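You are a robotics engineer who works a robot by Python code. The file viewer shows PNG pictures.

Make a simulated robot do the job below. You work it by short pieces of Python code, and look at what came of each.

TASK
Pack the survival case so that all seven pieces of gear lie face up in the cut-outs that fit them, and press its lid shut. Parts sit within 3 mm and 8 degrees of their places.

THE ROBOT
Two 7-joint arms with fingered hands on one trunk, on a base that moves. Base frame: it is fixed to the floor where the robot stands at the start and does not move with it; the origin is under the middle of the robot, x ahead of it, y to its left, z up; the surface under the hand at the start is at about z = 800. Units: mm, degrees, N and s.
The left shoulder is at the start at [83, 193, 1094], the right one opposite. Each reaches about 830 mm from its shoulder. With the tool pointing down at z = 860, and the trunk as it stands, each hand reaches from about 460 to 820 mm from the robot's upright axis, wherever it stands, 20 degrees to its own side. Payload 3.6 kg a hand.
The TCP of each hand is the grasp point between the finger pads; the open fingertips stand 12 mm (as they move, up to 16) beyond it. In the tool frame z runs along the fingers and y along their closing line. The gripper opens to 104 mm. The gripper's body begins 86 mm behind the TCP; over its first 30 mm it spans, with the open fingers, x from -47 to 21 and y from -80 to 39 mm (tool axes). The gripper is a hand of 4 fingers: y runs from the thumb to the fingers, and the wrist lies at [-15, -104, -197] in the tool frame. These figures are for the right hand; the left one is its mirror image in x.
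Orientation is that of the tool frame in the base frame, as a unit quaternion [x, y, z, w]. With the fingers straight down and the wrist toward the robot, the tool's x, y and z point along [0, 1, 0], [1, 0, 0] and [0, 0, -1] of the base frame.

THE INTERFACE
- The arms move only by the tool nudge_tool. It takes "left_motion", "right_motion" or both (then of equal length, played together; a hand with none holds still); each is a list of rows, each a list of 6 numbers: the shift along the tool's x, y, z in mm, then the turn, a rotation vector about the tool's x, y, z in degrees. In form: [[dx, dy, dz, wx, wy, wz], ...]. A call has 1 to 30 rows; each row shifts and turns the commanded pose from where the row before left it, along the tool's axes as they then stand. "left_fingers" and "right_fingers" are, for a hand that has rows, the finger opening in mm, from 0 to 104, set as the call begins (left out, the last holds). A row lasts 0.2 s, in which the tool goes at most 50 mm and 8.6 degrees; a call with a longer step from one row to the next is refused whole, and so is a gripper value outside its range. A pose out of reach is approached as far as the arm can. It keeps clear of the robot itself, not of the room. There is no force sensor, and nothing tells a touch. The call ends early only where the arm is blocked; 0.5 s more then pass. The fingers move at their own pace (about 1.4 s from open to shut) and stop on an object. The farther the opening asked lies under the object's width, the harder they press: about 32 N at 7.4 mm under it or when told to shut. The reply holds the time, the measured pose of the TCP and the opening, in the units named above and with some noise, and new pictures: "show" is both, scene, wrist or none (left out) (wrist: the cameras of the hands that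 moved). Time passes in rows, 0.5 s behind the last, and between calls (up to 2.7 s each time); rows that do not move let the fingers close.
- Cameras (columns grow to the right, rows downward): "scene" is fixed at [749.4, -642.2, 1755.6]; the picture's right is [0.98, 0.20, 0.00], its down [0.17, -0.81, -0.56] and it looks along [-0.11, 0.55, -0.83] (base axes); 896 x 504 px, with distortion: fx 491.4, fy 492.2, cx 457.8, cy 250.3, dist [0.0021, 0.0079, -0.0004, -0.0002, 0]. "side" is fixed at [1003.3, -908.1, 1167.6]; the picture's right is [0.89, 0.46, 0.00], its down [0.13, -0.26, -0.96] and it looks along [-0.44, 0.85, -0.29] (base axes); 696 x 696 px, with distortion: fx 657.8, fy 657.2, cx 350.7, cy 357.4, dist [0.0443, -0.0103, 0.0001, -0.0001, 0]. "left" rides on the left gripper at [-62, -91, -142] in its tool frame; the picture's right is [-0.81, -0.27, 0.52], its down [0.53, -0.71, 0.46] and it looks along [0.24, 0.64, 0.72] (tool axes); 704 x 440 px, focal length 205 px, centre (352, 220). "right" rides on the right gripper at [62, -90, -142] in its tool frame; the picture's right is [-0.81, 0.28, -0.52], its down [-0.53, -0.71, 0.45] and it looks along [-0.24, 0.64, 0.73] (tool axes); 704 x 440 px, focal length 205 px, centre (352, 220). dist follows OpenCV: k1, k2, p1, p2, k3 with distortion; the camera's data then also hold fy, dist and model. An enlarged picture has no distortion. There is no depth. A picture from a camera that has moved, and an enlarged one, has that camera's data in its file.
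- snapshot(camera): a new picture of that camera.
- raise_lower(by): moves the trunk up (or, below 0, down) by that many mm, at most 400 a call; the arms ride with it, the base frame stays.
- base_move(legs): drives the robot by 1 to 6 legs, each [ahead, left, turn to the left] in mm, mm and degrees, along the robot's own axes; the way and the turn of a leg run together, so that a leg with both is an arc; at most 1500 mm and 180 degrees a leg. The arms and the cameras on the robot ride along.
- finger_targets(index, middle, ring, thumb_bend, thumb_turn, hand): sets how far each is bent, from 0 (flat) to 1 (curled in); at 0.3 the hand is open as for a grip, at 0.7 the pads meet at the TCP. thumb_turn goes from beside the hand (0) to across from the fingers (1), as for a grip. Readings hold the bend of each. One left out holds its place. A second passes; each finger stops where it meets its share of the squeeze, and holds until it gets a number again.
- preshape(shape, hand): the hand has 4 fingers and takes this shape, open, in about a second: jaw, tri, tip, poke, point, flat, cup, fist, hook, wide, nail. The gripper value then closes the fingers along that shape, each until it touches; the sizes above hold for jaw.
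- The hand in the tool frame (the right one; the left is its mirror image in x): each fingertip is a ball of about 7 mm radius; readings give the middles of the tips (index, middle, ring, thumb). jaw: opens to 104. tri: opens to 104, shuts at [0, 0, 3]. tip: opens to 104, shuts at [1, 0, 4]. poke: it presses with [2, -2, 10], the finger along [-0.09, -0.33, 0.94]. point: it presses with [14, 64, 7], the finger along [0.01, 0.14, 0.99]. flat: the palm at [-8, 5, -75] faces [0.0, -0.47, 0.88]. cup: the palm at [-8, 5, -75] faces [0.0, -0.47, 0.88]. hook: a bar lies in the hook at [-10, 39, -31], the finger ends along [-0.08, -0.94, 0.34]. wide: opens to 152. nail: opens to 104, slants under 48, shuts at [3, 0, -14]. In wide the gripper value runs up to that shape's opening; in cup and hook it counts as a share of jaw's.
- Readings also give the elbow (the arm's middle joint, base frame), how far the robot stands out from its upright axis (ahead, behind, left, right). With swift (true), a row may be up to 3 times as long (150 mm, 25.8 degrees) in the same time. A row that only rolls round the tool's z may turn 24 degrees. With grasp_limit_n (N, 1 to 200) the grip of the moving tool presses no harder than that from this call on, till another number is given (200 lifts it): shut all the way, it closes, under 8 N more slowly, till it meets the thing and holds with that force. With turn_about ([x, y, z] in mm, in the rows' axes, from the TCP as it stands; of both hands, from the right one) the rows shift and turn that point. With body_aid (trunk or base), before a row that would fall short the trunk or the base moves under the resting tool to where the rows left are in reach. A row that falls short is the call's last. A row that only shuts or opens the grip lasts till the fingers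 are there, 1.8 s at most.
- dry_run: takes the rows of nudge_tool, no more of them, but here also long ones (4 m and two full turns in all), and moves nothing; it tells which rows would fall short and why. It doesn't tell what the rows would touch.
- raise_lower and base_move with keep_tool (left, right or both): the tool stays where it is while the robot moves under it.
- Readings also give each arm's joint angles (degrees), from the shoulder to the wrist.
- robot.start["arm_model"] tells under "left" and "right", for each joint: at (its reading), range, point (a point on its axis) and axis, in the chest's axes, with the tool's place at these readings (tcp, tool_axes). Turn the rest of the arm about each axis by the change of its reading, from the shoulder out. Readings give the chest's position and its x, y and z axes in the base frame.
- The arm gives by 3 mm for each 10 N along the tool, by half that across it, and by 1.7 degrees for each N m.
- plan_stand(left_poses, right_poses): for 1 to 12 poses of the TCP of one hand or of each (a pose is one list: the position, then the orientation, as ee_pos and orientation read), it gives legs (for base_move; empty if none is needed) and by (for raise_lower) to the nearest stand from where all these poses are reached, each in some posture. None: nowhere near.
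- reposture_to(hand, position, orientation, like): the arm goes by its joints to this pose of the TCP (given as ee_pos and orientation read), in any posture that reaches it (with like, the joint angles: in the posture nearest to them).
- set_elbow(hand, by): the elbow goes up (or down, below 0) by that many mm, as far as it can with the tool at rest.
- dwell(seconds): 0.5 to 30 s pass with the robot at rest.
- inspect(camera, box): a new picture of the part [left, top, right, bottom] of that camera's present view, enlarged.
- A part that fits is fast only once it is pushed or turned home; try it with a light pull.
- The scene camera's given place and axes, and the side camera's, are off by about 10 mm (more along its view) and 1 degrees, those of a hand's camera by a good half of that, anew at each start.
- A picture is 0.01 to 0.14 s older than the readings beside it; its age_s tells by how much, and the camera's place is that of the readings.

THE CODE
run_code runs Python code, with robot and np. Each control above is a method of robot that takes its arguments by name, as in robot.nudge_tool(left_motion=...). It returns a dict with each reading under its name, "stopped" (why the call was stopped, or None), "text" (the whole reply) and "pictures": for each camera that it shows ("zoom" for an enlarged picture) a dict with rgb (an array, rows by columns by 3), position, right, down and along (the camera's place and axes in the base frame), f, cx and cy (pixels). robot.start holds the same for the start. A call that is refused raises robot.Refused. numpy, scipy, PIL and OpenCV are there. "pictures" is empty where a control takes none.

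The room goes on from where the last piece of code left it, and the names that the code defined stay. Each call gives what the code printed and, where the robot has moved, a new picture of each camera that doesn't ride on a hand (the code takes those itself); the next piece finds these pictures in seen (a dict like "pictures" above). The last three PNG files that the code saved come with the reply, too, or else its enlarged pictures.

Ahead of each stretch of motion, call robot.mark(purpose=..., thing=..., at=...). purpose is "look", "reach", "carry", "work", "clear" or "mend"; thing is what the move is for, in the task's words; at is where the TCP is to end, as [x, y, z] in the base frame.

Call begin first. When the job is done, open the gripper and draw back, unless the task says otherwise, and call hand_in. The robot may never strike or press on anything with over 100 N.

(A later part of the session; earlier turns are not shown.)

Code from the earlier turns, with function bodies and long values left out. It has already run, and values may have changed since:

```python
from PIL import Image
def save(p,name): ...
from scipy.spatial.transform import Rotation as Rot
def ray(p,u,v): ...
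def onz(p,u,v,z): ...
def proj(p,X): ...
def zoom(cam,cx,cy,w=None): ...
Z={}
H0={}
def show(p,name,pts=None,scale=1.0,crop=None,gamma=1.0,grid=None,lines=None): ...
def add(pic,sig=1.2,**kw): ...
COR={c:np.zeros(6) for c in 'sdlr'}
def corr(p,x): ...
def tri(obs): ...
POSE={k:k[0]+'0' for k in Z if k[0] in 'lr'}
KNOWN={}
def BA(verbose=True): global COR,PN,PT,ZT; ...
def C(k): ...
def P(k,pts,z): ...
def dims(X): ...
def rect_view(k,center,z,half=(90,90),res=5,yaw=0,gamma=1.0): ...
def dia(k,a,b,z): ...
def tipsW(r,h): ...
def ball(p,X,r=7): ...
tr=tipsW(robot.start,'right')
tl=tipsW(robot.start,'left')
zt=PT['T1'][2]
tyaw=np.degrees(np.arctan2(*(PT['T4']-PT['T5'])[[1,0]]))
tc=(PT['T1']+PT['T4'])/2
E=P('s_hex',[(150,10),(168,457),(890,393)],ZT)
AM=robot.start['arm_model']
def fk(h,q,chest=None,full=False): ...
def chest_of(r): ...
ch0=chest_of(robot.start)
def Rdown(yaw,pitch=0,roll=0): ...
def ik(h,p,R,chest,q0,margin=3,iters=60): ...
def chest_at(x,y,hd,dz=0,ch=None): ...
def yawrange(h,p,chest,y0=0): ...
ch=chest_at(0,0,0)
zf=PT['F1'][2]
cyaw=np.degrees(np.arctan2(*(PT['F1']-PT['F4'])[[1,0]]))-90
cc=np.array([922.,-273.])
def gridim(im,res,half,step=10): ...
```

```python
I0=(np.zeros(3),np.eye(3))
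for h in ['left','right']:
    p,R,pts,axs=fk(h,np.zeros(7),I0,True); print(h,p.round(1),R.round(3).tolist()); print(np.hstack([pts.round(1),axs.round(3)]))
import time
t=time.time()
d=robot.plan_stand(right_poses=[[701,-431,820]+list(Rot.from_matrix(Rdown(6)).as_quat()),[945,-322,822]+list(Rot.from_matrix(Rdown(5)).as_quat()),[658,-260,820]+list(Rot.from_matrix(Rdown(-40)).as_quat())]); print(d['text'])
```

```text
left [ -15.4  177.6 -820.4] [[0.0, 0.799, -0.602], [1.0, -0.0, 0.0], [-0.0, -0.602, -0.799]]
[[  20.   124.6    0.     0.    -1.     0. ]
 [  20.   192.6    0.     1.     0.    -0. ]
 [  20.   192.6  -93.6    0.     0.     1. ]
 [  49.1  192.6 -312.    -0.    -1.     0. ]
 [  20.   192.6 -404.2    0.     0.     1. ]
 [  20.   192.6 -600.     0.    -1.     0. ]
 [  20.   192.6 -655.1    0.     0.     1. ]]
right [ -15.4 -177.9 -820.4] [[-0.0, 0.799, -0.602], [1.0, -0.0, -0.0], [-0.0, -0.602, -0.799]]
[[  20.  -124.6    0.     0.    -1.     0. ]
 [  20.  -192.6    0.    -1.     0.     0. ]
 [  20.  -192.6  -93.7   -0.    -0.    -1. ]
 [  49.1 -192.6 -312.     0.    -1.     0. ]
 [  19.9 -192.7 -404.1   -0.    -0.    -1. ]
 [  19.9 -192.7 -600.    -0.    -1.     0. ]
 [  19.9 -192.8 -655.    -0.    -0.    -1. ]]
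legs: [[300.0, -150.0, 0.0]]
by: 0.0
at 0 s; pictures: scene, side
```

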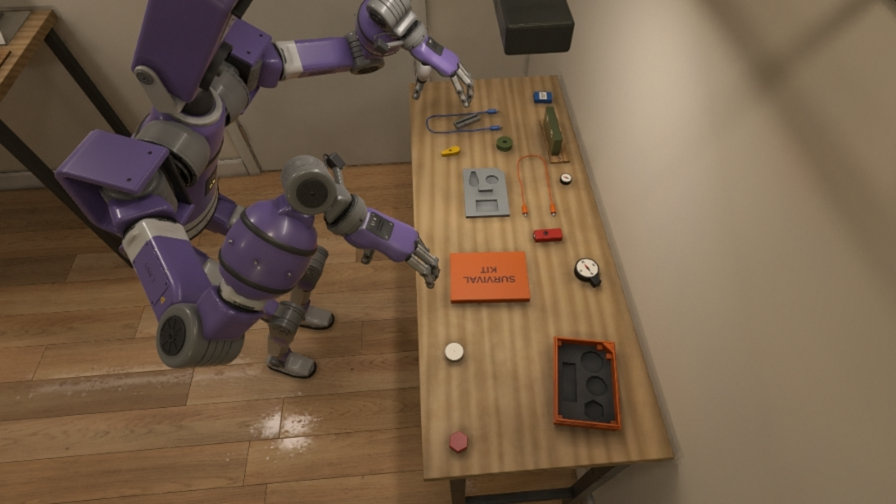

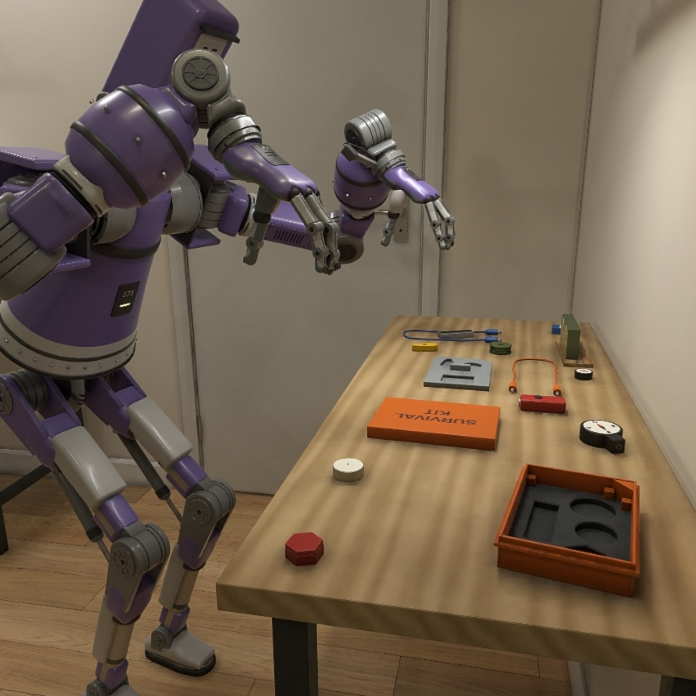

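```python
Z0={h:fk(h,np.zeros(7),I0,True) for h in ['left','right']}
def aik(h,p,R,chest,branch,n=72):
    cp,cR=chest; s=1 if h=='left' else -1
    tcp0,Rt0,pts,_=Z0[h]; S=np.array([20,192.6*s,0]); W0=np.array([20,192.6*s,-600.]); E0=np.array([49.1,192.6*s,-312.])
    Rc=cR.T@R; pc=cR.T@(np.array(p,float)-cp); Rall=Rc@Rt0.T
    W=pc-Rall@(tcp0-W0); d=np.linalg.norm(W-S)
    a=np.linalg.norm(E0-S); b=np.linalg.norm(W0-E0)
    c=(d*d-a*a-b*b)/(2*a*b)
    if abs(c)>1: return None
    q4=np.arccos(c)+np.arctan2(29.1,312)+np.arctan2(29.1,288)
    R4=Rot.from_rotvec([0,-q4,0]).as_matrix(); w=E0+R4@(W0-E0)-S; w/=np.linalg.norm(w); u=(W-S)/d
    ax=np.cross(w,u); Ra=Rot.from_rotvec(ax/np.linalg.norm(ax)*np.arccos(np.clip(w@u,-1,1)))
    Rs=Rot.from_rotvec(np.outer(np.linspace(-np.pi,np.pi,n,endpoint=False),u))*Ra
    e=Rs.as_euler('YXZ',degrees=True); Q1=np.stack([-e[:,0],s*e[:,1],s*e[:,2]],1)
    wr=lambda x:(x+180)%360-180
    Q2=np.stack([wr(Q1[:,0]+180),180-Q1[:,1],wr(Q1[:,2]+180)],1)
    Rw=(Rs*Rot.from_matrix(R4)).inv()*Rot.from_matrix(Rall); e=Rw.as_euler('ZYZ',degrees=True)
    if branch<0: Qw=np.stack([s*e[:,0],-e[:,1],s*e[:,2]],1)
    else: Qw=np.stack([wr(s*e[:,0]+180),e[:,1],wr(s*e[:,2]+180)],1)
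    El=(Rs.apply(E0-S)+S)@cR.T+cp
    Q=np.vstack([np.hstack([q,np.full((n,1),np.degrees(q4)),Qw]) for q in (Q1,Q2)]); El=np.vstack([El,El])
    rg=np.array(AM[h]['range']); mg=np.minimum(Q-rg[:,0],rg[:,1]-Q).min(1); mg=np.minimum(mg,np.degrees(q4)-20)
    return Q,mg,El
BR={'left':-1,'right':1}
def marg(h,p,yaw,chest,branch=None,pitch=0):
    o=aik(h,p,Rdown(yaw,pitch),chest,branch or BR[h])
    if o is None: return -99
    Q,mg,El=o
    cp,cR=chest; s=1 if h=='left' else -1
    lat=((El-cp)@cR[:,1])*s
    ok=(El[:,2]>900)&(lat>150)&(Q[:,1]<100)
    return mg[ok].max() if ok.any() else -99
import warnings; warnings.filterwarnings('ignore')
for h in ['left','right']:
    o=aik(h,robot.start[h+'_ee_pos'],Rdown(0),ch0,BR[h],720); i=np.argmin(np.linalg.norm(o[2]-robot.start[h+'_elbow'],axis=1)+100*(o[1]<0)); print(o[0][i].round(1),robot.start[h+'_joint angles'])
ch=chest_at(0,0,0)
def rng(h,p,ch,br=None,m=6):
    ys=np.arange(-180,180,10); ok=np.array([marg(h,p,y,ch,br)>m for y in ys])
    out=[];i=0
    while i<len(ys):
        if ok[i]:
            j=i
            while j+1<len(ys) and ok[j+1]: j+=1
            out.append('%d..%d'%(ys[i],ys[j])); i=j
        i+=1
    return ','.join(out)
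for h in ['left','right']:
    print(h)
    for y in [500,300,100,-100,-300,-500]:
        print(y,' | '.join('%d: %-20s'%(x,rng(h,[x,y,820],ch)) for x in [300,400,500,600,700,760]))
```

```text
[  93.6   46.8  -23.8  115.    55.7 -110.7   36.6] [93.3, 46.3, -23.2, 115.1, 55.3, -111.2, 36.4]
[ 113.1   48.3  -46.3  106.5 -116.9  102.4 -136.4] [112.7, 48.5, -45.9, 106.8, -117.0, 102.3, -136.6]
left
500 300: -180..170            | 400: -180..170            | 500: -80..170             | 600: -40..120             | 700: 20..50               | 760:                     
300 300: -180..-60,130..170   | 400: -180..-20,70..90,140..170 | 500: -180..110,170..170   | 600: -100..140            | 700: -40..80              | 760: -10..40             
100 300: -180..-110,80..170   | 400: -180..-50,40..50,110..170 | 500: -180..90,140..170    | 600: -120..110            | 700: -60..60              | 760: -20..30             
-100 300: -180..-60,-30..-20,170..170 | 400: -170..10             | 500: -140..20             | 600: -100..10             | 700:                      | 760:                     
-300 300:                      | 400:                      | 500:                      | 600:                      | 700:                      | 760:                     
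-500 300:                      | 400:                      | 500:                      | 600:                      | 700:                      | 760:                     
right
500 300:                      | 400:                      | 500:                      | 600:                      | 700:                      | 760:                     
300 300:                      | 400:                      | 500:                      | 600:                      | 700:                      | 760:                     
100 300: -180..-170,20..30,60..170 | 400: -180..-180,-10..170  | 500: -20..140             | 600: -10..100             | 700:                      | 760:                     
-100 300: -180..-80,110..170   | 400: -180..-40,50..60,80..170 | 500: -180..50,70..170     | 600: -110..120            | 700: -60..60              | 760: -30..10             
-300 300: -180..-130,60..170   | 400: -180..-70,20..170    | 500: -180..170            | 600: -140..100            | 700: -80..40              | 760: -40..10             
-500 300: -180..170            | 400: -180..170            | 500: -170..80             | 600: -110..40             | 700: -50..-20             | 760:
at 0 s; pictures: none, as the robot has not moved
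```

```python
Z['s_mat']=zoom('scene',535,105)
Z['s_wh']=zoom('scene',465,135)
Z['d_mat']=zoom('side',555,325)
Z['l_fs']=zoom('left',345,320,117)
Z['l_tray2']=zoom('left',425,225,125)
Z['l_btn']=zoom('left',360,200,117)
for k in ['l_fs','l_tray2','l_btn']: POSE[k]='l0'
# heights from the side camera: top and bottom of near vertical edges
def hgt(k,top,bot):
    p=C(k); B=onz(p,*bot,ZT); 
    zs=np.linspace(0,120,2401); uv=proj(p,B+np.outer(zs,[0,0,1])); return zs[np.argmin(np.linalg.norm(uv-top,axis=1))].round(1),B.round(1)
print('steel',hgt('d_tray',(237,178),(237,209)),'whistle',hgt('d_tray',(64,251),(63,283)),'match',hgt('d_far',(361,156),(360,191)),'green',hgt('d_far',(456,163),(443,343)))
print('hex',hgt('d_tea',(179,579),(178,651)),'tea',hgt('d_tea',(438,185),(438,236)),'spool',hgt('d_tray',(590,259),(588,305)),'btn',hgt('d_far',(549,431),(547,469)),'handle',PT['G1'][2]-PT['T1'][2])
print(P('s_far',[(726,173),(769,172),(823,370),(779,372)],ZT+88).round(0))
Image.fromarray(np.hstack([rect_view('s_mat',(760,575),ZT+14,(50,50),6),rect_view('s_wh',(560,435),ZT+12,(50,50),6)])).save('a.png')
Image.fromarray(np.hstack([rect_view('s_wh',(538,306),ZT+12,(40,40),8),rect_view('l_fs',(538,306),ZT+12,(40,40),8)])).save('b.png')
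```

```text
steel (np.float64(11.5), array([534.4, 403.4, 800.9])) whistle (np.float64(11.2), array([515.7, 285.7, 800.9])) match (np.float64(13.2), array([736.9, 551.2, 800.9])) green (np.float64(59.5), array([800.9, 364.4, 800.9]))
hex (np.float64(15.6), array([ 702.2, -448.9,  800.9])) tea (np.float64(13.5), array([ 666.7, -276.1,  800.9])) spool (np.float64(15.8), array([680.8, 338.2, 800.9])) btn (np.float64(11.6), array([851.7, 247. , 800.9])) handle 10.30174734365255
[[770. 436. 889.]
 [789. 440. 889.]
 [822. 318. 889.]
 [804. 314. 889.]]
at 0 s; pictures: a.png, b.png
```

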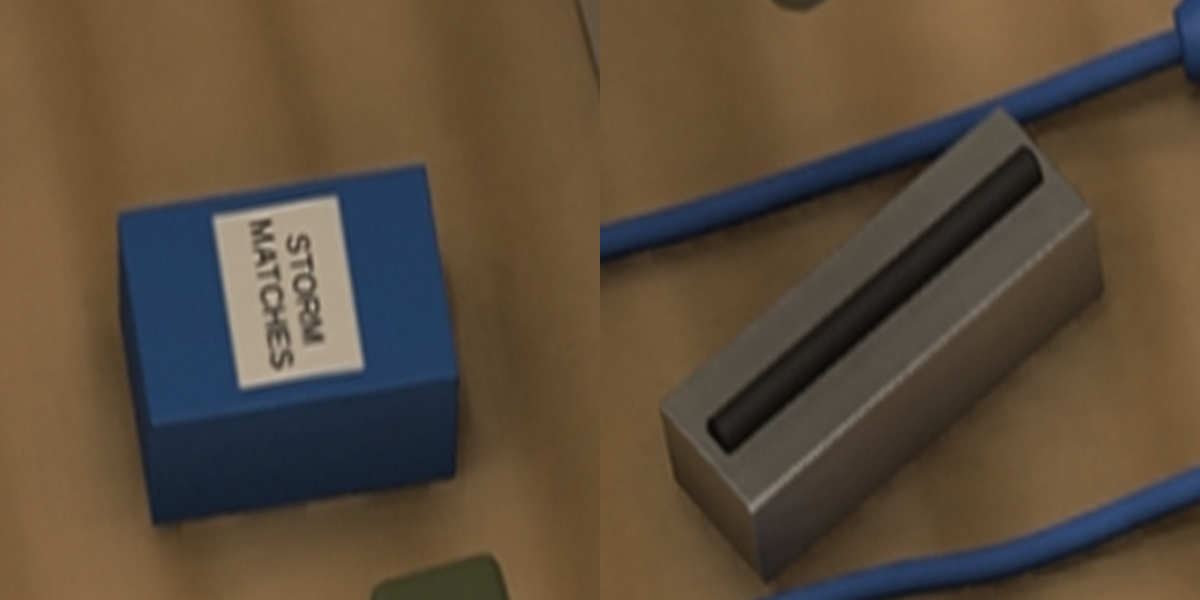

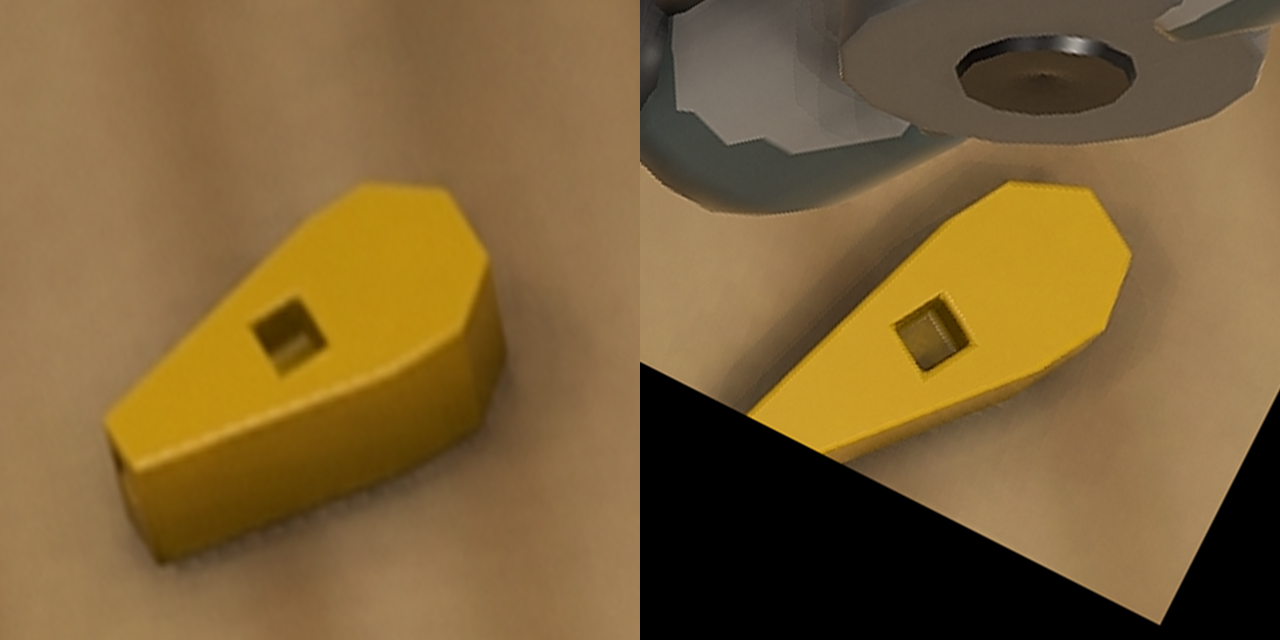

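```python
def TR(u,v): 
    c,s=np.cos(np.radians(tyaw)),np.sin(np.radians(tyaw)); return [tc[0]+c*u-s*v,tc[1]+s*u+c*v]
c_,s_=np.cos(np.radians(cyaw)),np.sin(np.radians(cyaw)); CC=cc+np.array([c_*-0.6-s_*-2.6,s_*-0.6+c_*-2.6])
def CA(u,v):
    c,s=np.cos(np.radians(cyaw)),np.sin(np.radians(cyaw)); return [CC[0]+c*u-s*v,CC[1]+s*u+c*v]
def score(tasks,st,zs=(818,870),det=False):
    ch=chest_at(*st); out=[]
    for h,xy,yaws in tasks:
        out.append(max(min(marg(h,[xy[0],xy[1],z],y,ch) for z in zs) for y in yaws))
    return np.round(out) if det else min(out)
def edge_dist(x,y): return ((651.2-x)*0.963+(-502.7-y)*0.270)
def scan(tasks,xs,ys,hs,n=8):
    R=[]
    for x in xs:
        for y in ys:
            if edge_dist(x,y)<260: continue
            for hd in hs:
                ch=chest_at(x,y,hd); m=99
                for h,xy,yaws in tasks:
                    m=min(m,max(min(marg(h,[xy[0],xy[1],z],yy,ch) for z in (818,870)) for yy in yaws))
                    if m<0: break
                R.append((m,x,y,hd))
    R.sort(reverse=True)
    for r in R[:n]: print(np.round(r),round(edge_dist(r[1],r[2])),score(tasks,r[1:],det=True))
TL=[('left',(758,577),[9]),('left',(849,263),[-30,0]),('left',(535,304),[32]),('left',TR(-27,43),[-76]),('left',TR(20,38),[-30,0]),('left',TR(0,-48),[14]),('left',(556,434),[41])]
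t=time.time(); scan(TL,range(0,260,40),range(50,400,50),[-20,-10,0,10,20]); print(time.time()-t)
```

```text
[ 11.  40. 300. -20.] 372 [54. 14. 16. 46. 43. 34. 11.]
[ 10.  80. 300. -10.] 333 [52. 17. 18. 45. 42. 25. 10.]
[ 10.  40. 150. -10.] 412 [34. 10. 10. 49. 42. 37. 16.]
[ 10.  80. 150.   0.] 374 [41. 16. 10. 47. 40. 35. 14.]
[  9. 120. 150.  10.] 335 [45. 19.  9. 45. 40. 27. 12.]
[  9.  40. 250. -20.] 385 [57. 24. 10. 43. 38. 34.  9.]
[  9.  40. 100. -10.] 426 [19. 12.  9. 49. 42. 36. 19.]
[  8.  80. 200.   0.] 360 [49.  8. 14. 48. 43. 29. 13.]
2.5629096031188965
at 0 s; pictures: none, as the robot has not moved
```

```python
def scan(tasks,xs,ys,hs,dzs=(0,),n=6,mind=260):
    R=[]
    for dz in dzs:
      for x in xs:
        for y in ys:
            if edge_dist(x,y)<mind: continue
            for hd in hs:
                ch=chest_at(x,y,hd,dz); m=99
                for h,xy,yaws in tasks:
                    m=min(m,max(min(marg(h,[xy[0],xy[1],z],yy,ch) for z in (818,870)) for yy in yaws))
                    if m<0: break
                R.append((m,x,y,hd,dz))
    R.sort(reverse=True)
    for r in R[:n]: print(np.round(r),round(edge_dist(r[1],r[2])),score(tasks,r[1:],det=True))
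    print()
scan(TL,range(0,260,30),range(50,400,50),[-20,-10,0,10,20],[80])
TRr=[('right',(701,-431),[6]),('right',CA(17,-51),[5]),('right',(658,-260),[-55]),('right',CA(23,-3),[-55]),('right',(699,-68),[-77.6,102.4]),('right',CA(0,0),[5])]
scan(TRr,range(150,420,30),range(-400,50,50),[-20,-10,0,10,20],[0]);scan(TRr,range(150,420,30),range(-400,50,50),[-20,-10,0,10,20],[80])
TLc=[('left',CA(-28,0),[-85]),('left',CA(17,46),[-37]),('left',CA(0,0),[-85])]
scan(TRr+TLc,range(150,420,30),range(-400,50,50),[-40,-30,-20,-10,0,10,20],[0,80])
scan(TLc,range(150,420,30),range(-400,150,50),[-60,-50,-40,-30,-20,-10,0],[0,80])
```

```text
[ 11.  60. 300. -20.  80.] 353 [57. 16. 17. 44. 41. 34. 11.]
[ 11.  90. 300. -10.  80.] 324 [55. 11. 20. 46. 43. 24. 12.]
[ 10. 120. 250.   0.  80.] 308 [58. 18. 16. 44. 40. 21. 10.]
[ 10.  60. 150. -10.  80.] 393 [35. 14. 10. 46. 40. 36. 15.]
[ 10.  90. 150.   0.  80.] 364 [37. 10. 12. 47. 41. 36. 15.]
[  9.  30. 150. -20.  80.] 422 [28. 14.  9. 47. 40. 37. 17.]

[  14.  210. -100.    0.    0.] 316 [23. 20. 15. 14. 41. 33.]
[  13.  180. -100.   10.    0.] 345 [25. 17. 13. 18. 42. 32.]
[  13.  150. -150.   20.    0.] 387 [22. 23. 16. 13. 40. 35.]
[  12.  150. -100.   20.    0.] 374 [26. 28. 12. 19. 42. 27.]
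[ 12. 210. -50.   0.   0.] 303 [20. 14. 12. 19. 44. 26.]
[  12.  240. -150.    0.    0.] 301 [12. 36. 14. 28. 35. 43.]

[  16.  240. -150.    0.   80.] 301 [16. 38. 18. 17. 37. 38.]
[  16.  210. -150.   10.   80.] 330 [17. 36. 16. 21. 37. 39.]
[  15.  180. -200.   20.   80.] 372 [15. 40. 18. 15. 35. 39.]
[  14.  180. -150.   20.   80.] 359 [20. 33. 14. 23. 39. 41.]
[  13.  240. -100.    0.   80.] 287 [21. 32. 13. 24. 40. 41.]
[  11.  210. -100.   10.   80.] 316 [22. 29. 11. 27. 41. 41.]

[  -0.  300. -300.    0.   80.] 283 [ -0.  33.  -7. -99. -99.  33.  43.  55.  30.]
[  -0.  270. -150.   20.    0.] 272 [ -0.  40.  -7.  26.  21.  36. -99. -99. -99.]
[  -0.  300. -400.   10.   80.] 310 [ -0.  33. -99. -99. -99.  33.  28.  46.   4.]
[  -0.  150. -100.   20.   80.] 374 [ 29.  26.  16.  -0.  48.  31. -99. -99. -99.]
[  -0.  330. -350.  -10.    0.] 268 [ -0.  26. -99. -99. -99. -99.  50.  40.  50.]
[  -1.  300. -250.    0.   80.] 270 [-1. 32. 18. 22. 22. 31. 39. 48. 25.]

[  50.  240. -250.  -30.    0.] 328 [54. 50. 50.]
[  50.  300. -250.  -10.    0.] 270 [54. 50. 50.]
[  49.  210. -150.  -50.    0.] 330 [55. 50. 49.]
[  49.  270. -400.  -30.   80.] 339 [51. 49. 49.]
[ 49. 240. -50. -50.   0.] 274 [59. 49. 51.]
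[  49.  270. -250.  -20.    0.] 299 [54. 49. 51.]
at 0 s; pictures: none, as the robot has not moved
```

```python
ANY=list(range(-90,91,30))
TA=[('left',(849,263),[30,60]),('left',(535,304),[32]),('left',TR(-27,43),[-76]),('left',TR(20,38),[0,30]),('left',TR(0,-48),[14]),('left',(556,434),[41]),('left',(674,361),ANY),('left',TR(0,0),[-76])]
TM=[('left',(758,577),[9])]
TR2=[('right',(701,-431),[6,66,-53]),('right',CA(17,-51),[5]),('right',(658,-260),ANY),('right',CA(23,-3),[-55]),('right',CA(0,0),[5]),('right',(699,-68),[102.4])]
print('all but matches'); scan(TA+TLc+TR2,range(180,380,30),range(-400,0,30),[-30,-20,-10,0,10],[0],mind=240)
print('left only'); scan(TA+TLc,range(180,380,30),range(-400,0,30),[-30,-20,-10,0,10],[0],mind=240)
print('left only+matches'); scan(TM+TA+TLc,range(180,380,30),range(-400,0,30),[-30,-20,-10,0,10],[0],mind=240)
print('tray items'); scan(TM+TA[:5],range(30,300,30),range(-150,300,30),[-20,-10,0,10,20],[0],mind=240)
```

```text
all but matches
[   5.  300. -340.   10.    0.] 294 [43. 38. 27. 43. 20. 48. 53. 29. 36. 46. 20.  5. 37. 18. 22. 38. 16.]
[   3.  270. -220.    0.    0.] 291 [51. 13. 30. 20.  3. 41. 50. 39. 29. 42.  9. 22. 42. 20. 25. 41. 29.]
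[   2.  300. -250.    0.    0.] 270 [53. 18. 26. 22.  2. 43. 46. 30. 42. 51. 35. 11. 39. 19. 24. 39. 23.]
[   2.  330. -280.    0.    0.] 249 [52. 24. 23. 25.  3. 43. 46. 26. 51. 50. 47.  2. 36. 11. 21. 37. 12.]
[   1.  330. -250.   10.    0.] 241 [51. 15. 34. 21.  1. 44. 53. 38. 30. 39. 25.  2. 34. 20. 24. 33. 14.]
[   1.  300. -310.   10.    0.] 286 [50. 30. 30. 37. 15. 52. 60. 32. 33. 42. 18.  1. 37. 20. 26. 36. 20.]

left only
[  22.  300. -370.    0.    0.] 302 [43. 42. 22. 45. 24. 32. 50. 26. 49. 57. 40.]
[  22.  330. -370.   10.    0.] 273 [45. 44. 24. 47. 22. 37. 57. 28. 46. 54. 38.]
[  22.  270. -340.    0.    0.] 323 [42. 41. 25. 46. 22. 43. 50. 29. 39. 55. 24.]
[  21.  270. -370.    0.    0.] 331 [33. 44. 21. 48. 27. 29. 49. 25. 39. 55. 24.]
[  21.  360. -400.   10.    0.] 253 [46. 44. 21. 48. 25. 23. 52. 24. 49. 50. 47.]
[  21.  300. -370.   10.    0.] 302 [35. 46. 21. 51. 26. 35. 52. 25. 37. 49. 21.]

left only+matches
[  -1.  270. -100.  -30.    0.] 258 [  9.  29.  -1.  22.   1. -17.  25.  33.  19.  56.  52.  48.]
[ -2. 180. -40.  10.   0.] 329 [ 10.  46.  -2.  38.  21.  19.  17.  48.  43. -99. -99. -99.]
[  -2.  210. -100.  -10.    0.] 316 [ -2.  45.  -5.  29.   9.  -1.  20.  44.  31. -99.  19. -99.]
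[ -4. 180. -70.   0.   0.] 337 [  0.  45.  -4.  35.  16.  11.  18.  48.  39. -99. -99. -99.]
[  -4.  270. -130.  -10.    0.] 266 [  6.  38.  -4.  25.   4. -11.  22.  39.  24.  33.  45.  17.]
[ -4. 180. -10.  10.   0.] 321 [ 27.  45.  -4.  35.  20.  20.  13.  47.  41. -99. -99. -99.]

tray items
[ 12.  90. 270. -10.   0.] 332 [53. 12. 12. 40. 37. 30.]
[  9.  60. 270. -20.   0.] 361 [55. 18.  9. 39. 35. 33.]
[  8.  90. 240. -10.   0.] 340 [54. 21.  8. 38. 34. 32.]
[  8.  60. 180. -10.   0.] 385 [48. 10.  8. 43. 35. 35.]
[  8.  90. 150.   0.   0.] 364 [45. 11.  8. 44. 35. 34.]
[  7. 120. 210.   0.   0.] 319 [54. 23.  7. 38. 33. 28.]
at 0 s; pictures: none, as the robot has not moved
```

```python
T1=[('left',(758,577),[9]),('left',TR(0,-48),[14]),('left',(849,263),[-15,0,15]),('left',TR(20,38),[-15,0,15]),('left',(535,304),[32]),('left',TR(-27,43),[-76]),('left',(556,434),[41]),('right',(658,-260),[-30,-60])]
scan(T1,range(30,180,15),range(60,330,30),[-20,-15,-10,-5,0,5,10],[0],n=12)
T2=[('left',CA(-28,0),[-85]),('left',(674,361),[0,30,60]),('left',CA(17,46),[-37]),('left',TR(0,0),[-76]),('left',CA(0,0),[-85]),('right',CA(23,-3),[-85]),('right',(701,-431),[6,66]),('right',CA(17,-51),[5]),('right',CA(0,0),[5]),('right',(699,-68),[102.4])]
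scan(T2,range(200,380,20),range(-400,-100,20),[-20,-15,-10,-5,0,5,10],[0],n=12,mind=250)
```

```text
[ 12. 105. 210.   5.   0.] 334 [54. 22. 13. 41. 14. 47. 12. 41.]
[ 12. 120. 180.  10.   0.] 327 [50. 22. 12. 40. 12. 46. 12. 36.]
[ 12.  30. 270. -20.   0.] 390 [56. 34. 13. 41. 15. 47. 12. 12.]
[ 12.  75. 240.  -5.   0.] 354 [55. 29. 13. 41. 15. 47. 12. 42.]
[ 11.  90. 210.   0.   0.] 348 [54. 28. 16. 39. 13. 46. 11. 39.]
[ 11.  60. 240. -10.   0.] 369 [56. 34. 15. 40. 13. 46. 11. 41.]
[ 11.  75. 300. -10.   0.] 338 [53. 25. 14. 43. 19. 46. 11. 41.]
[ 11.  30. 240. -20.   0.] 398 [53. 34. 19. 39. 11. 45. 11. 23.]
[ 11.  45. 180. -10.   0.] 399 [42. 36. 12. 39. 11. 48. 14. 42.]
[ 11.  45. 240. -15.   0.] 383 [55. 35. 17. 39. 12. 45. 11. 37.]
[ 11.  75. 210.  -5.   0.] 362 [54. 33. 19. 39. 11. 45. 11. 42.]
[ 11. 105. 180.   5.   0.] 342 [50. 27. 18. 38. 11. 45. 12. 36.]

[  19.  300. -180.    0.    0.] 251 [31. 38. 40. 30. 24. 19. 19. 40. 38. 25.]
[  13.  300. -220.    5.    0.] 262 [29. 48. 38. 39. 19. 18. 13. 39. 36. 21.]
[  11.  300. -240.    5.    0.] 267 [32. 52. 41. 36. 23. 16. 11. 38. 37. 22.]
[   5.  320. -260.    5.    0.] 253 [38. 51. 47. 37. 34. 14.  5. 37. 35. 20.]
[   3.  320. -260.   10.    0.] 253 [30. 54. 39. 34. 24. 18.  3. 35. 33. 15.]
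[   2.  320. -280.   10.    0.] 259 [33. 55. 42. 35. 27. 17.  2. 34. 35. 17.]
[  -0.  320. -300.   10.    0.] 264 [35. 54. 44. 33. 30. 15. -0. 35. 34. 16.]
[  -1.  220. -180.  -15.    0.] 328 [ 26.  44.  47.  32.  -1. -99.  37. -99. -99. -99.]
[  -1.  200. -360.  -15.    0.] 396 [ 27.  37.  46.  21.  -1. -99.  32. -99. -99. -99.]
[  -2.  200. -220.  -10.    0.] 358 [ -2.  48.  35.  38. -99. -99.  33. -99. -99. -99.]
[  -2.  220. -320.    0.    0.] 366 [ -2.  54.  34.  29. -99. -99.  13.  31.  26. -99.]
[  -2.  200. -300.  -15.    0.] 380 [ 27.  52.  46.  24.  -2. -99.  29. -99. -99. -99.]
at 0 s; pictures: none, as the robot has not moved
```

```python
from scipy.spatial.transform import Slerp
from scipy.interpolate import PchipInterpolator
r=robot.snapshot(camera='scene'); print(r.keys())
robot.mark(purpose="reach",thing="storm matches",at=[758,577,820])
LAST=robot.base_move(legs=[[93,211,0]]); print(LAST['text'])
LAST=robot.preshape(shape='tri',hand='left'); print(LAST['text'])
LAST=robot.preshape(shape='tip',hand='right'); print(LAST['text'])
```

```text
dict_keys(['stopped', 'text', 'taken', 'pictures'])
time_s: 2.8
left_ee_pos: [623.2, 466.5, 1020.5]
left_orientation: [0.707, 0.707, 0.0, 0.0]
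left_opening: 103.7
left_shape: jaw
left_bend: [0.3, 0.3, 0.3, 0.3, 0.97]
left_fingertips: [[-5.8, 58.2, 3.1], [10.5, 59.0, 3.8], [28.1, 59.6, -0.1], [0.4, -58.8, 2.1]]
left_joint angles: [93.3, 46.3, -23.2, 115.1, 55.3, -111.2, 36.4]
left_elbow: [382.5, 627.5, 1004.1]
right_ee_pos: [651.9, -6.7, 1051.6]
right_orientation: [0.706, 0.708, 0.0, 0.0]
right_opening: 103.6
right_shape: jaw
right_bend: [0.3, 0.3, 0.3, 0.3, 0.97]
right_fingertips: [[5.6, 58.3, 3.2], [-11.8, 58.8, 4.3], [-28.0, 59.3, -0.4], [0.0, -58.7, 2.0]]
right_joint angles: [112.7, 48.5, -45.9, 106.8, -117.0, 102.3, -136.6]
right_elbow: [400.4, -197.8, 1074.2]
trunk travel left (down, up): [-325.0, 211.0]
robot x, y, heading: [94.3, 215.0, 0.2]
stands out: [636.0, 279.0, 489.0, 491.0]
chest position: [159.8, 215.7, 1104.8]
chest axes: [[0.8387, -0.0001, -0.5446], [0.0, 1.0, -0.0002], [0.5446, 0.0002, 0.8387]]
time_s: 3.7
left_ee_pos: [623.1, 466.5, 1020.7]
left_orientation: [0.707, 0.707, 0.0, 0.0]
left_opening: 102.1
left_shape: tri
left_bend: [0.31, 0.3, 0.93, 0.3, 0.97]
left_fingertips: [[-8.1, 58.2, 3.2], [9.2, 59.3, 4.0], [25.4, -6.6, -50.2], [0.7, -59.8, 2.1]]
left_joint angles: [93.3, 46.3, -23.2, 115.1, 55.3, -111.2, 36.4]
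left_elbow: [383.9, 626.0, 1004.8]
right_ee_pos: [651.8, -6.7, 1051.6]
right_orientation: [0.706, 0.708, 0.0, 0.001]
right_opening: 103.6
right_shape: jaw
right_bend: [0.3, 0.3, 0.3, 0.3, 0.97]
right_fingertips: [[5.6, 58.3, 3.2], [-11.8, 58.8, 4.3], [-28.0, 59.3, -0.4], [0.0, -58.7, 2.0]]
right_joint angles: [112.7, 48.5, -45.9, 106.8, -117.0, 102.3, -136.6]
right_elbow: [397.0, -195.5, 1076.0]
trunk travel left (down, up): [-325.0, 211.0]
robot x, y, heading: [94.4, 215.2, 0.2]
stands out: [635.0, 279.0, 489.0, 491.0]
chest position: [159.7, 215.8, 1104.8]
chest axes: [[0.8388, 0.0, -0.5444], [0.0, 1.0, 0.0], [0.5444, 0.0, 0.8388]]
time_s: 4.6
left_ee_pos: [623.1, 466.5, 1020.7]
left_orientation: [0.707, 0.707, 0.0, 0.0]
left_opening: 102.1
left_shape: tri
left_bend: [0.31, 0.3, 0.95, 0.3, 0.97]
left_fingertips: [[-8.1, 58.2, 3.2], [9.2, 59.3, 4.0], [24.5, -7.9, -55.6], [0.7, -59.8, 2.1]]
left_joint angles: [93.3, 46.3, -23.2, 115.1, 55.3, -111.2, 36.4]
left_elbow: [383.9, 626.0, 1004.8]
right_ee_pos: [651.8, -6.7, 1051.7]
right_orientation: [0.706, 0.708, 0.0, 0.001]
right_opening: 97.8
right_shape: tip
right_bend: [0.31, 0.9, 0.93, 0.3, 0.97]
right_fingertips: [[0.0, 58.2, 2.0], [-10.2, -4.1, -42.4], [-24.6, -7.4, -51.9], [0.0, -58.7, 2.0]]
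right_joint angles: [112.7, 48.5, -45.9, 106.8, -117.0, 102.3, -136.5]
right_elbow: [397.0, -195.5, 1076.0]
trunk travel left (down, up): [-325.0, 211.0]
robot x, y, heading: [94.4, 215.2, 0.2]
stands out: [626.0, 279.0, 489.0, 491.0]
chest position: [159.7, 215.7, 1104.8]
chest axes: [[0.8388, 0.0, -0.5444], [0.0, 1.0, 0.0], [0.5444, 0.0, 0.8388]]
at 5 s; pictures: scene, side
```

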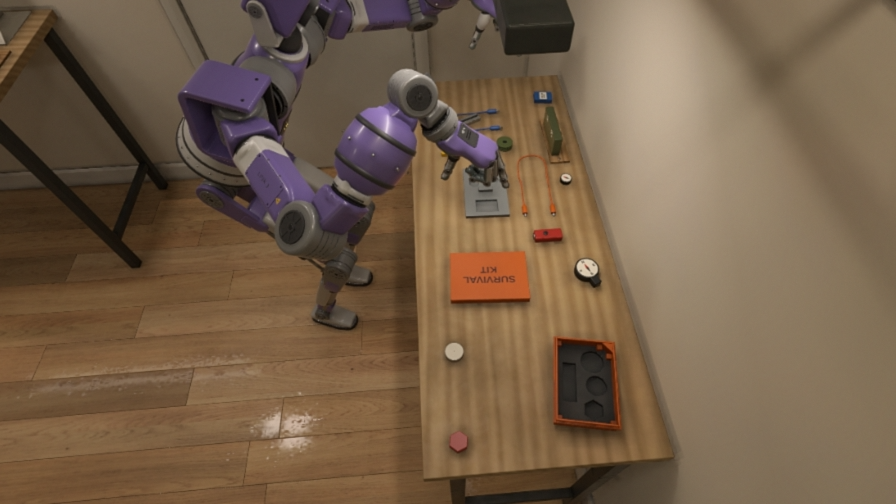

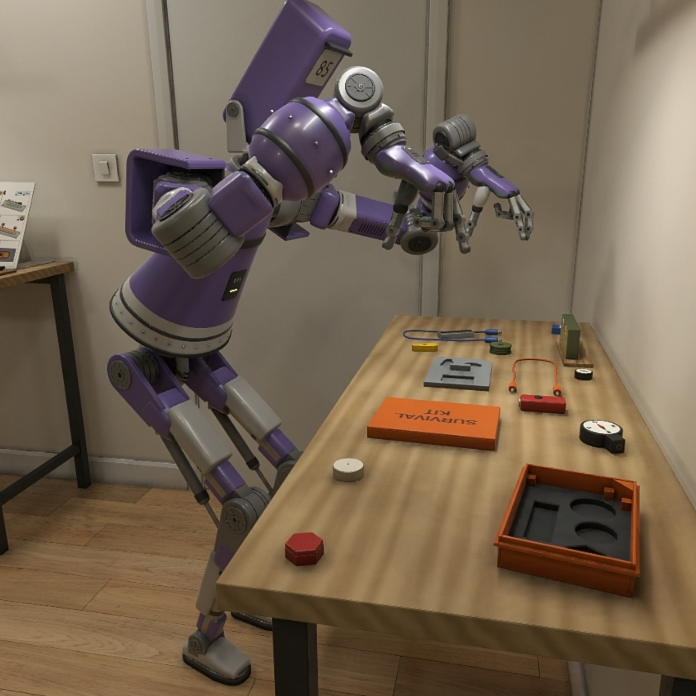

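```python
def look(cam,X,w=None,name=None,pose=None):
    """enlarged picture centred on the world point X"""
    key={'scene':'s','side':'d','left':'l','right':'r'}[cam]
    p0=robot.snapshot(camera=cam)['pictures'][cam]
    uv=proj(corr(p0,COR[key]),np.array(X,float))[0]
    H,W=p0['rgb'].shape[:2]
    w=w or {'s':149,'d':116}.get(key,117); h=w*H/W
    cx=np.clip(uv[0],w/2+1,W-w/2-1); cy=np.clip(uv[1],h/2+1,H-h/2-1)
    p=zoom(cam,cx,cy,w)
    if name:
        Z[name]=p
        if pose: POSE[name]=pose
    return p
for c in ['left','right']:
    H0[c+'1']=robot.snapshot(camera=c)['pictures'][c]
Image.fromarray(np.hstack([H0['left1']['rgb'],H0['right1']['rgb']])).save('a.png')
look('side',np.array(LAST['right_ee_pos'])+[0,0,30],116,'d_rh1'); look('side',np.array(LAST['left_ee_pos'])+[0,0,30],116,'d_lh1')
ims=[]
for k,h in [('d_rh1','right'),('d_lh1','left')]:
    p=C(k); ims.append(show(p,None,gamma=0.7,lines=[ball(p,X) for X in tipsW(LAST,h)]))
Image.fromarray(np.hstack(ims)).save('b.png')
look('left',[tc[0],tc[1]+40,810],260,'l1_tray','l1'); look('right',[tc[0],tc[1]-20,810],260,'r1_tray','r1'); look('right',[760,-80,810],260,'r1_lid','r1');look('left',[600,380,810],200,'l1_fs','l1')
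Image.fromarray(np.vstack([np.hstack([Z['l1_tray']['rgb'],Z['r1_tray']['rgb']]),np.hstack([Z['l1_fs']['rgb'],Z['r1_lid']['rgb']])])).save('c.png')
```

```text
at 9 s; pictures: a.png, b.png, c.png
```

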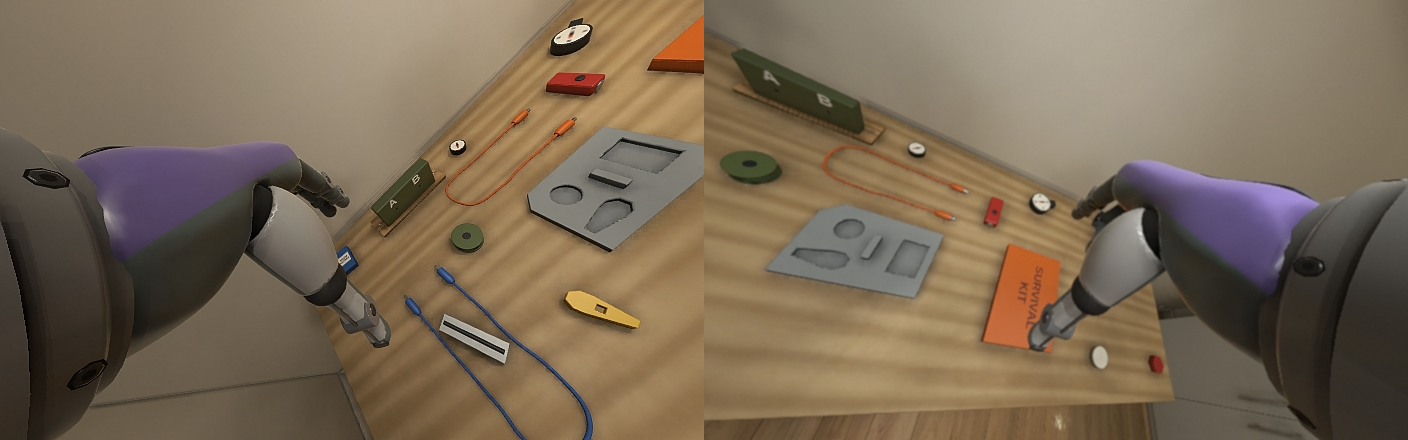

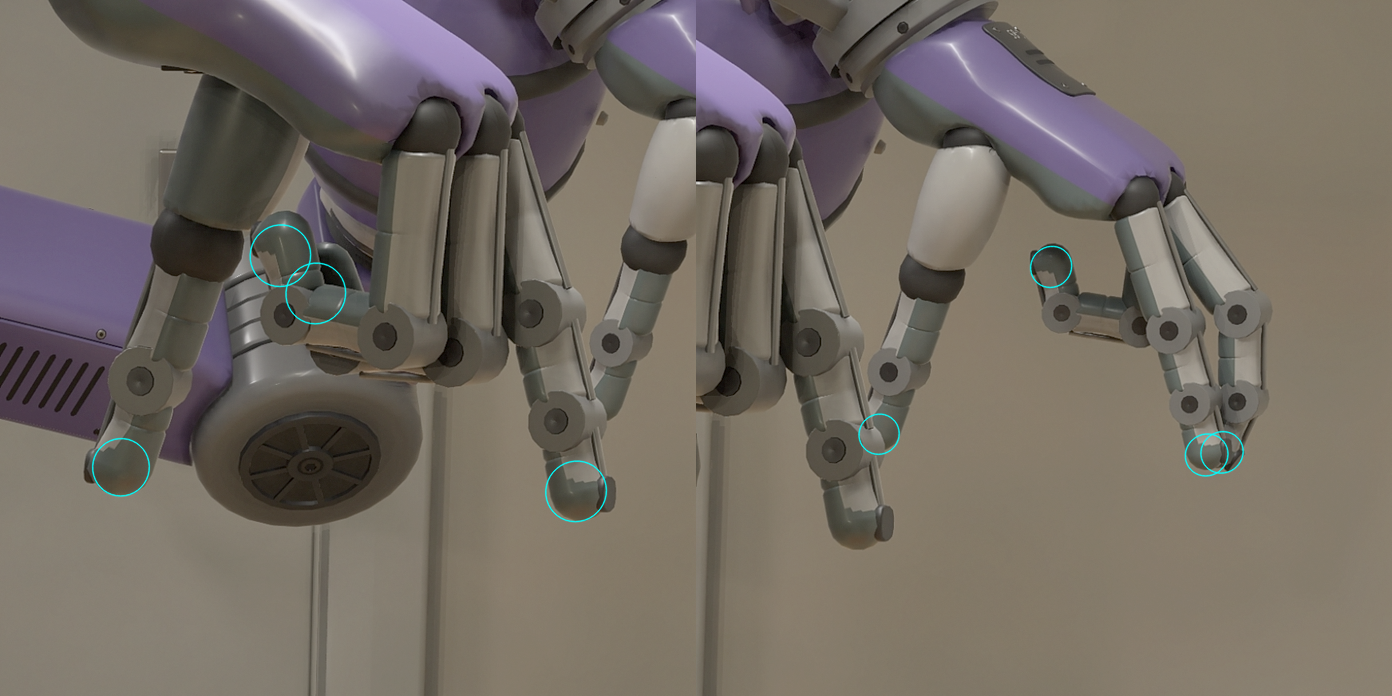

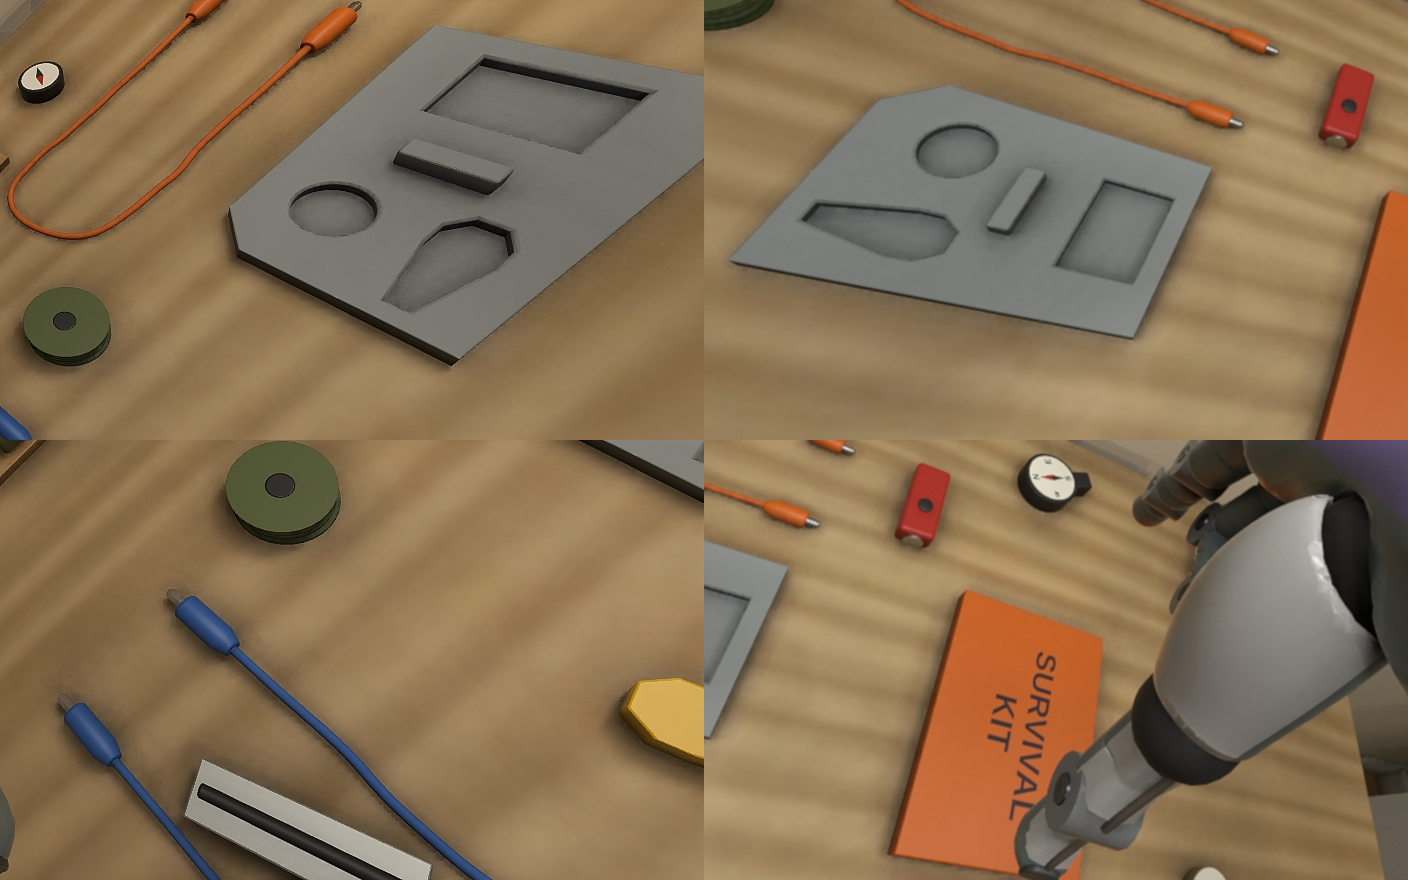

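```python
add('l1_tray',T4=(435,26),T3=(229,208),T2=(238,250),T1=(459,359),Tc=(482,54),Td=(659,91),Ta=(582,154),Tb=(421,112),btn=(40,76),spool=(64,321))
add('r1_tray',T2=(878-704,101),T3=(949-704,86),T4=(1212-704,168),T5=(1134-704,337),T1=(730-704,261),Tb=(1102-704,179),Tc=(1177-704,198),Td=(1135-704,284),Ta=(1053-704,266),torch=(1349-704,106))
add('l1_fs',spool=(280,485-440)); add('r1_lid',torch=(926-704,505-440),comp=(1049-704,478-440),LB=(966-704,591-440),LC=(1102-704,638-440),LA=(892-704,853-440))
tr=tipsW(LAST,'right'); tl=tipsW(LAST,'left')
KNOWN['thR1']=(tr[3],0.7); KNOWN['ixR1']=(tr[0],0.7); KNOWN['ixL1']=(tl[0],0.7)
add('d_rh1',2.0,thR1=(121,464),ixR1=(576,490)); add('d_lh1',2.0,ixL1=(1206-696,453))
BA(False); print({n:PT[n].round(1).tolist() for n in ['T1','T4','btn','wick','F1','M1']}); print(PN)
def pose(h,r=None):
    r=r or LAST
    return np.array(r[h+'_ee_pos'],float),Rot.from_quat(r[h+'_orientation']).as_matrix()
def yaw_of(R): return np.degrees(np.arctan2(R[1,1],R[0,1]))
def path(p0,R0,wps,n=None,vmax=42,wmax=7.5,ease=True,nmin=2):
    """smooth path through the waypoints [(pos,R)...]; gives poses"""
    Ps=np.array([p0]+[np.array(w[0],float) for w in wps]); Rs=Rot.from_matrix(np.array([R0]+[w[1] for w in wps]))
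    seg=np.maximum(np.maximum(np.linalg.norm(np.diff(Ps,axis=0),axis=1)/vmax,np.degrees((Rs[:-1].inv()*Rs[1:]).magnitude())/wmax),1e-3)
    seg=seg+0.25*(len(seg)>1)
    s=np.concatenate([[0],np.cumsum(seg)]); fp=PchipInterpolator(s,Ps); fr=Slerp(s,Rs)
    m=n or max(nmin,int(np.ceil(s[-1])))
    while True:
        w=np.ones(m)
        if ease and m>=4: w[0]=0.55; w[-1]=0.4; w[-2]=0.8
        elif ease and m>=2: w[-1]=0.6
        t=np.clip(np.concatenate([[0],np.cumsum(w)])/w.sum()*s[-1],0,s[-1])
        Pp=fp(t); Rr=fr(t)
        if n or (np.linalg.norm(np.diff(Pp,axis=0),axis=1).max()<=min(vmax*1.12,49) and np.degrees((Rr[:-1].inv()*Rr[1:]).magnitude()).max()<=min(wmax*1.1,8.5)): break
        m+=1
    return Pp,Rr
def torows(Pp,Rr):
    return [np.round(np.concatenate([Rr[i].inv().apply(Pp[i+1]-Pp[i]),np.degrees((Rr[i].inv()*Rr[i+1]).as_rotvec())]),3).tolist() for i in range(len(Pp)-1)]
def plan(left=None,right=None,**kw):
    W={h:w for h,w in (('left',left),('right',right)) if w is not None}
    n=max(len(path(*pose(h),W[h],**kw)[0])-1 for h in W)
    return {h+'_motion':torows(*path(*pose(h),W[h],n=n,**kw)) for h in W}
def status(h):
    p,R=pose(h); print(h,'pos',p,'yaw %.2f'%yaw_of(R),'z-axis',R[:,2].round(4),'open',LAST[h+'_opening'],'tips',LAST[h+'_fingertips'],'q',LAST[h+'_joint angles'],'elbow',LAST[h+'_elbow'])
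def go(m,**kw):
    global LAST
    LAST=robot.nudge_tool(**m,**kw)
    print('t',LAST['time_s'],'stopped',LAST['stopped'],'rows',[len(v) for v in m.values()])
    for k in m: status(k.split('_')[0])
    return LAST
MAT=P('s_mat',[proj(C('s_mat'),[758.2,575.8,ZT+14])[0]],ZT+13)[0]; print(MAT)
m=plan(left=[([745,560,910],Rdown(8)),([758,577,858],Rdown(9.2))],right=[([658,-235,930],Rdown(-38)),([658.4,-260,868],Rdown(-45))])
print(len(m['left_motion'])); print(robot.dry_run(**m)['text'])
```

```text
cost 63.4 n 460 table z 800.7
s [-1.48  2.02 -3.51  0.41 -0.12  0.54]
d [ 1.68 -0.35  4.12  0.29 -0.22  0.32]
l [ 0.28  8.2  10.11  0.12 -0.42  0.36]
r [-5.73 -1.42 -1.26  0.05 -0.05 -0.68]
{'T1': [579.0, 246.7, 808.8], 'T4': [722.0, 118.6, 808.8], 'btn': [848.7, 262.7, 813.0], 'wick': [658.5, -260.0, 814.8], 'F1': [876.5, -239.8, 812.5], 'M1': [729.5, 590.0, 813.5]}
{'l0': array([-0.07982016,  0.09827257, -0.22144536,  0.02940534,  0.0610319 ,  0.02468229]), 'l1': array([ 0.0856287 ,  0.01084104,  0.29997692, -0.02149917, -0.08913868, -0.00376516]), 'r0': array([-0.22918422,  0.20949332,  0.13807738, -0.04624294, -0.02532118, -0.0506032 ]), 'r1': array([ 0.13414928, -0.2401206 , -0.15098664,  0.04943175,  0.02194449,  0.01680816])}
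[758.21010534 577.09618101 813.72176328]
10
every row is in reach
left fingertips at the last pose, as now bent (base frame): [[816.0, 578.0, 856.0], [814.0, 595.0, 855.0], [746.0, 600.0, 914.0], [698.0, 567.0, 857.0]]
right fingertips at the last pose, as now bent (base frame): [[700.0, -300.0, 865.0], [650.0, -263.0, 914.0], [637.0, -271.0, 922.0], [617.0, -216.0, 865.0]]
at 11 s; pictures: scene, side
```

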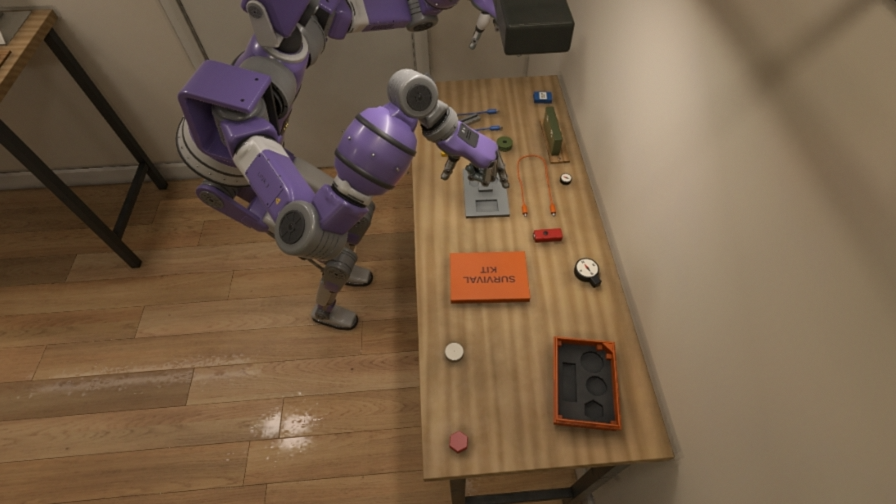

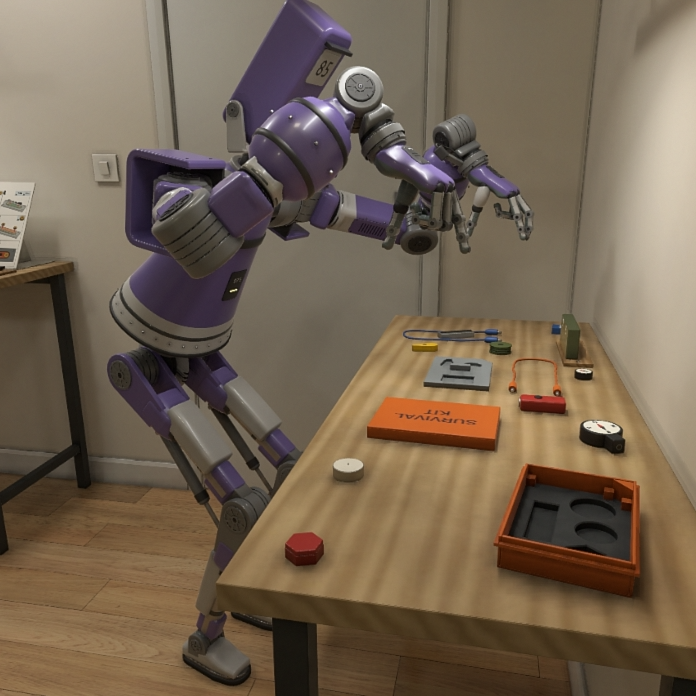

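```python
m=plan(left=[([745,562,905],Rdown(8)),([758.2,577,848],Rdown(9.2))],right=[([658,-238,920],Rdown(-38)),([658.5,-260,850],Rdown(-45))])
robot.mark(purpose="reach",thing="storm matches",at=[758,577,820])
go(m,left_fingers=64,right_fingers=50)
print(LAST['chest position'],LAST['robot x, y, heading'])
look('left',[758,577,812],170,'l2_a','l2'); look('right',[658,-260,815],170,'r2_a','r2')
look('scene',[758,577,830],149,'s2_l'); look('side',[658,-260,850],140,'d2_r')
def tipl(k,h): 
    p=C(k); return [ball(p,X) for X in tipsW(LAST,h)]
Image.fromarray(np.hstack([show(Z['l2_a'],None,lines=tipl('l2_a','left')),show(Z['r2_a'],None,lines=tipl('r2_a','right'))])).save('a.png')
show(Z['s2_l'],'b.png',lines=tipl('s2_l','left')); show(Z['d2_r'],'c.png',lines=tipl('d2_r','right'),gamma=0.7)
```

```text
t 13.7 stopped None rows [11, 11]
left pos [757.8 577.1 847.7] yaw 9.24 z-axis [ 0.0018 -0.0041 -1.    ] open 63.3 tips [[-7.6, 39.5, 4.0], [9.7, 38.9, 3.7], [24.9, -7.9, -55.4], [0.0, -39.8, 2.7]] q [84.9, 44.7, -33.0, 76.9, 42.7, -73.7, 22.4] elbow [377.2, 610.7, 971.0]
right pos [ 657.9 -259.9  847.8] yaw -45.33 z-axis [ 0.0018  0.0008 -1.    ] open 48.8 tips [[0.6, 31.4, 4.4], [-8.9, -3.9, -46.6], [-25.8, -6.8, -54.9], [0.1, -33.0, 3.0]] q [85.0, 68.9, -49.5, 92.7, -136.0, 78.6, -114.2] elbow [292.8, -260.2, 1027.1]
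[159.7, 215.8, 1104.9] [94.4, 215.2, 0.2]
at 14 s; pictures: scene, side, a.png, b.png, c.png
```

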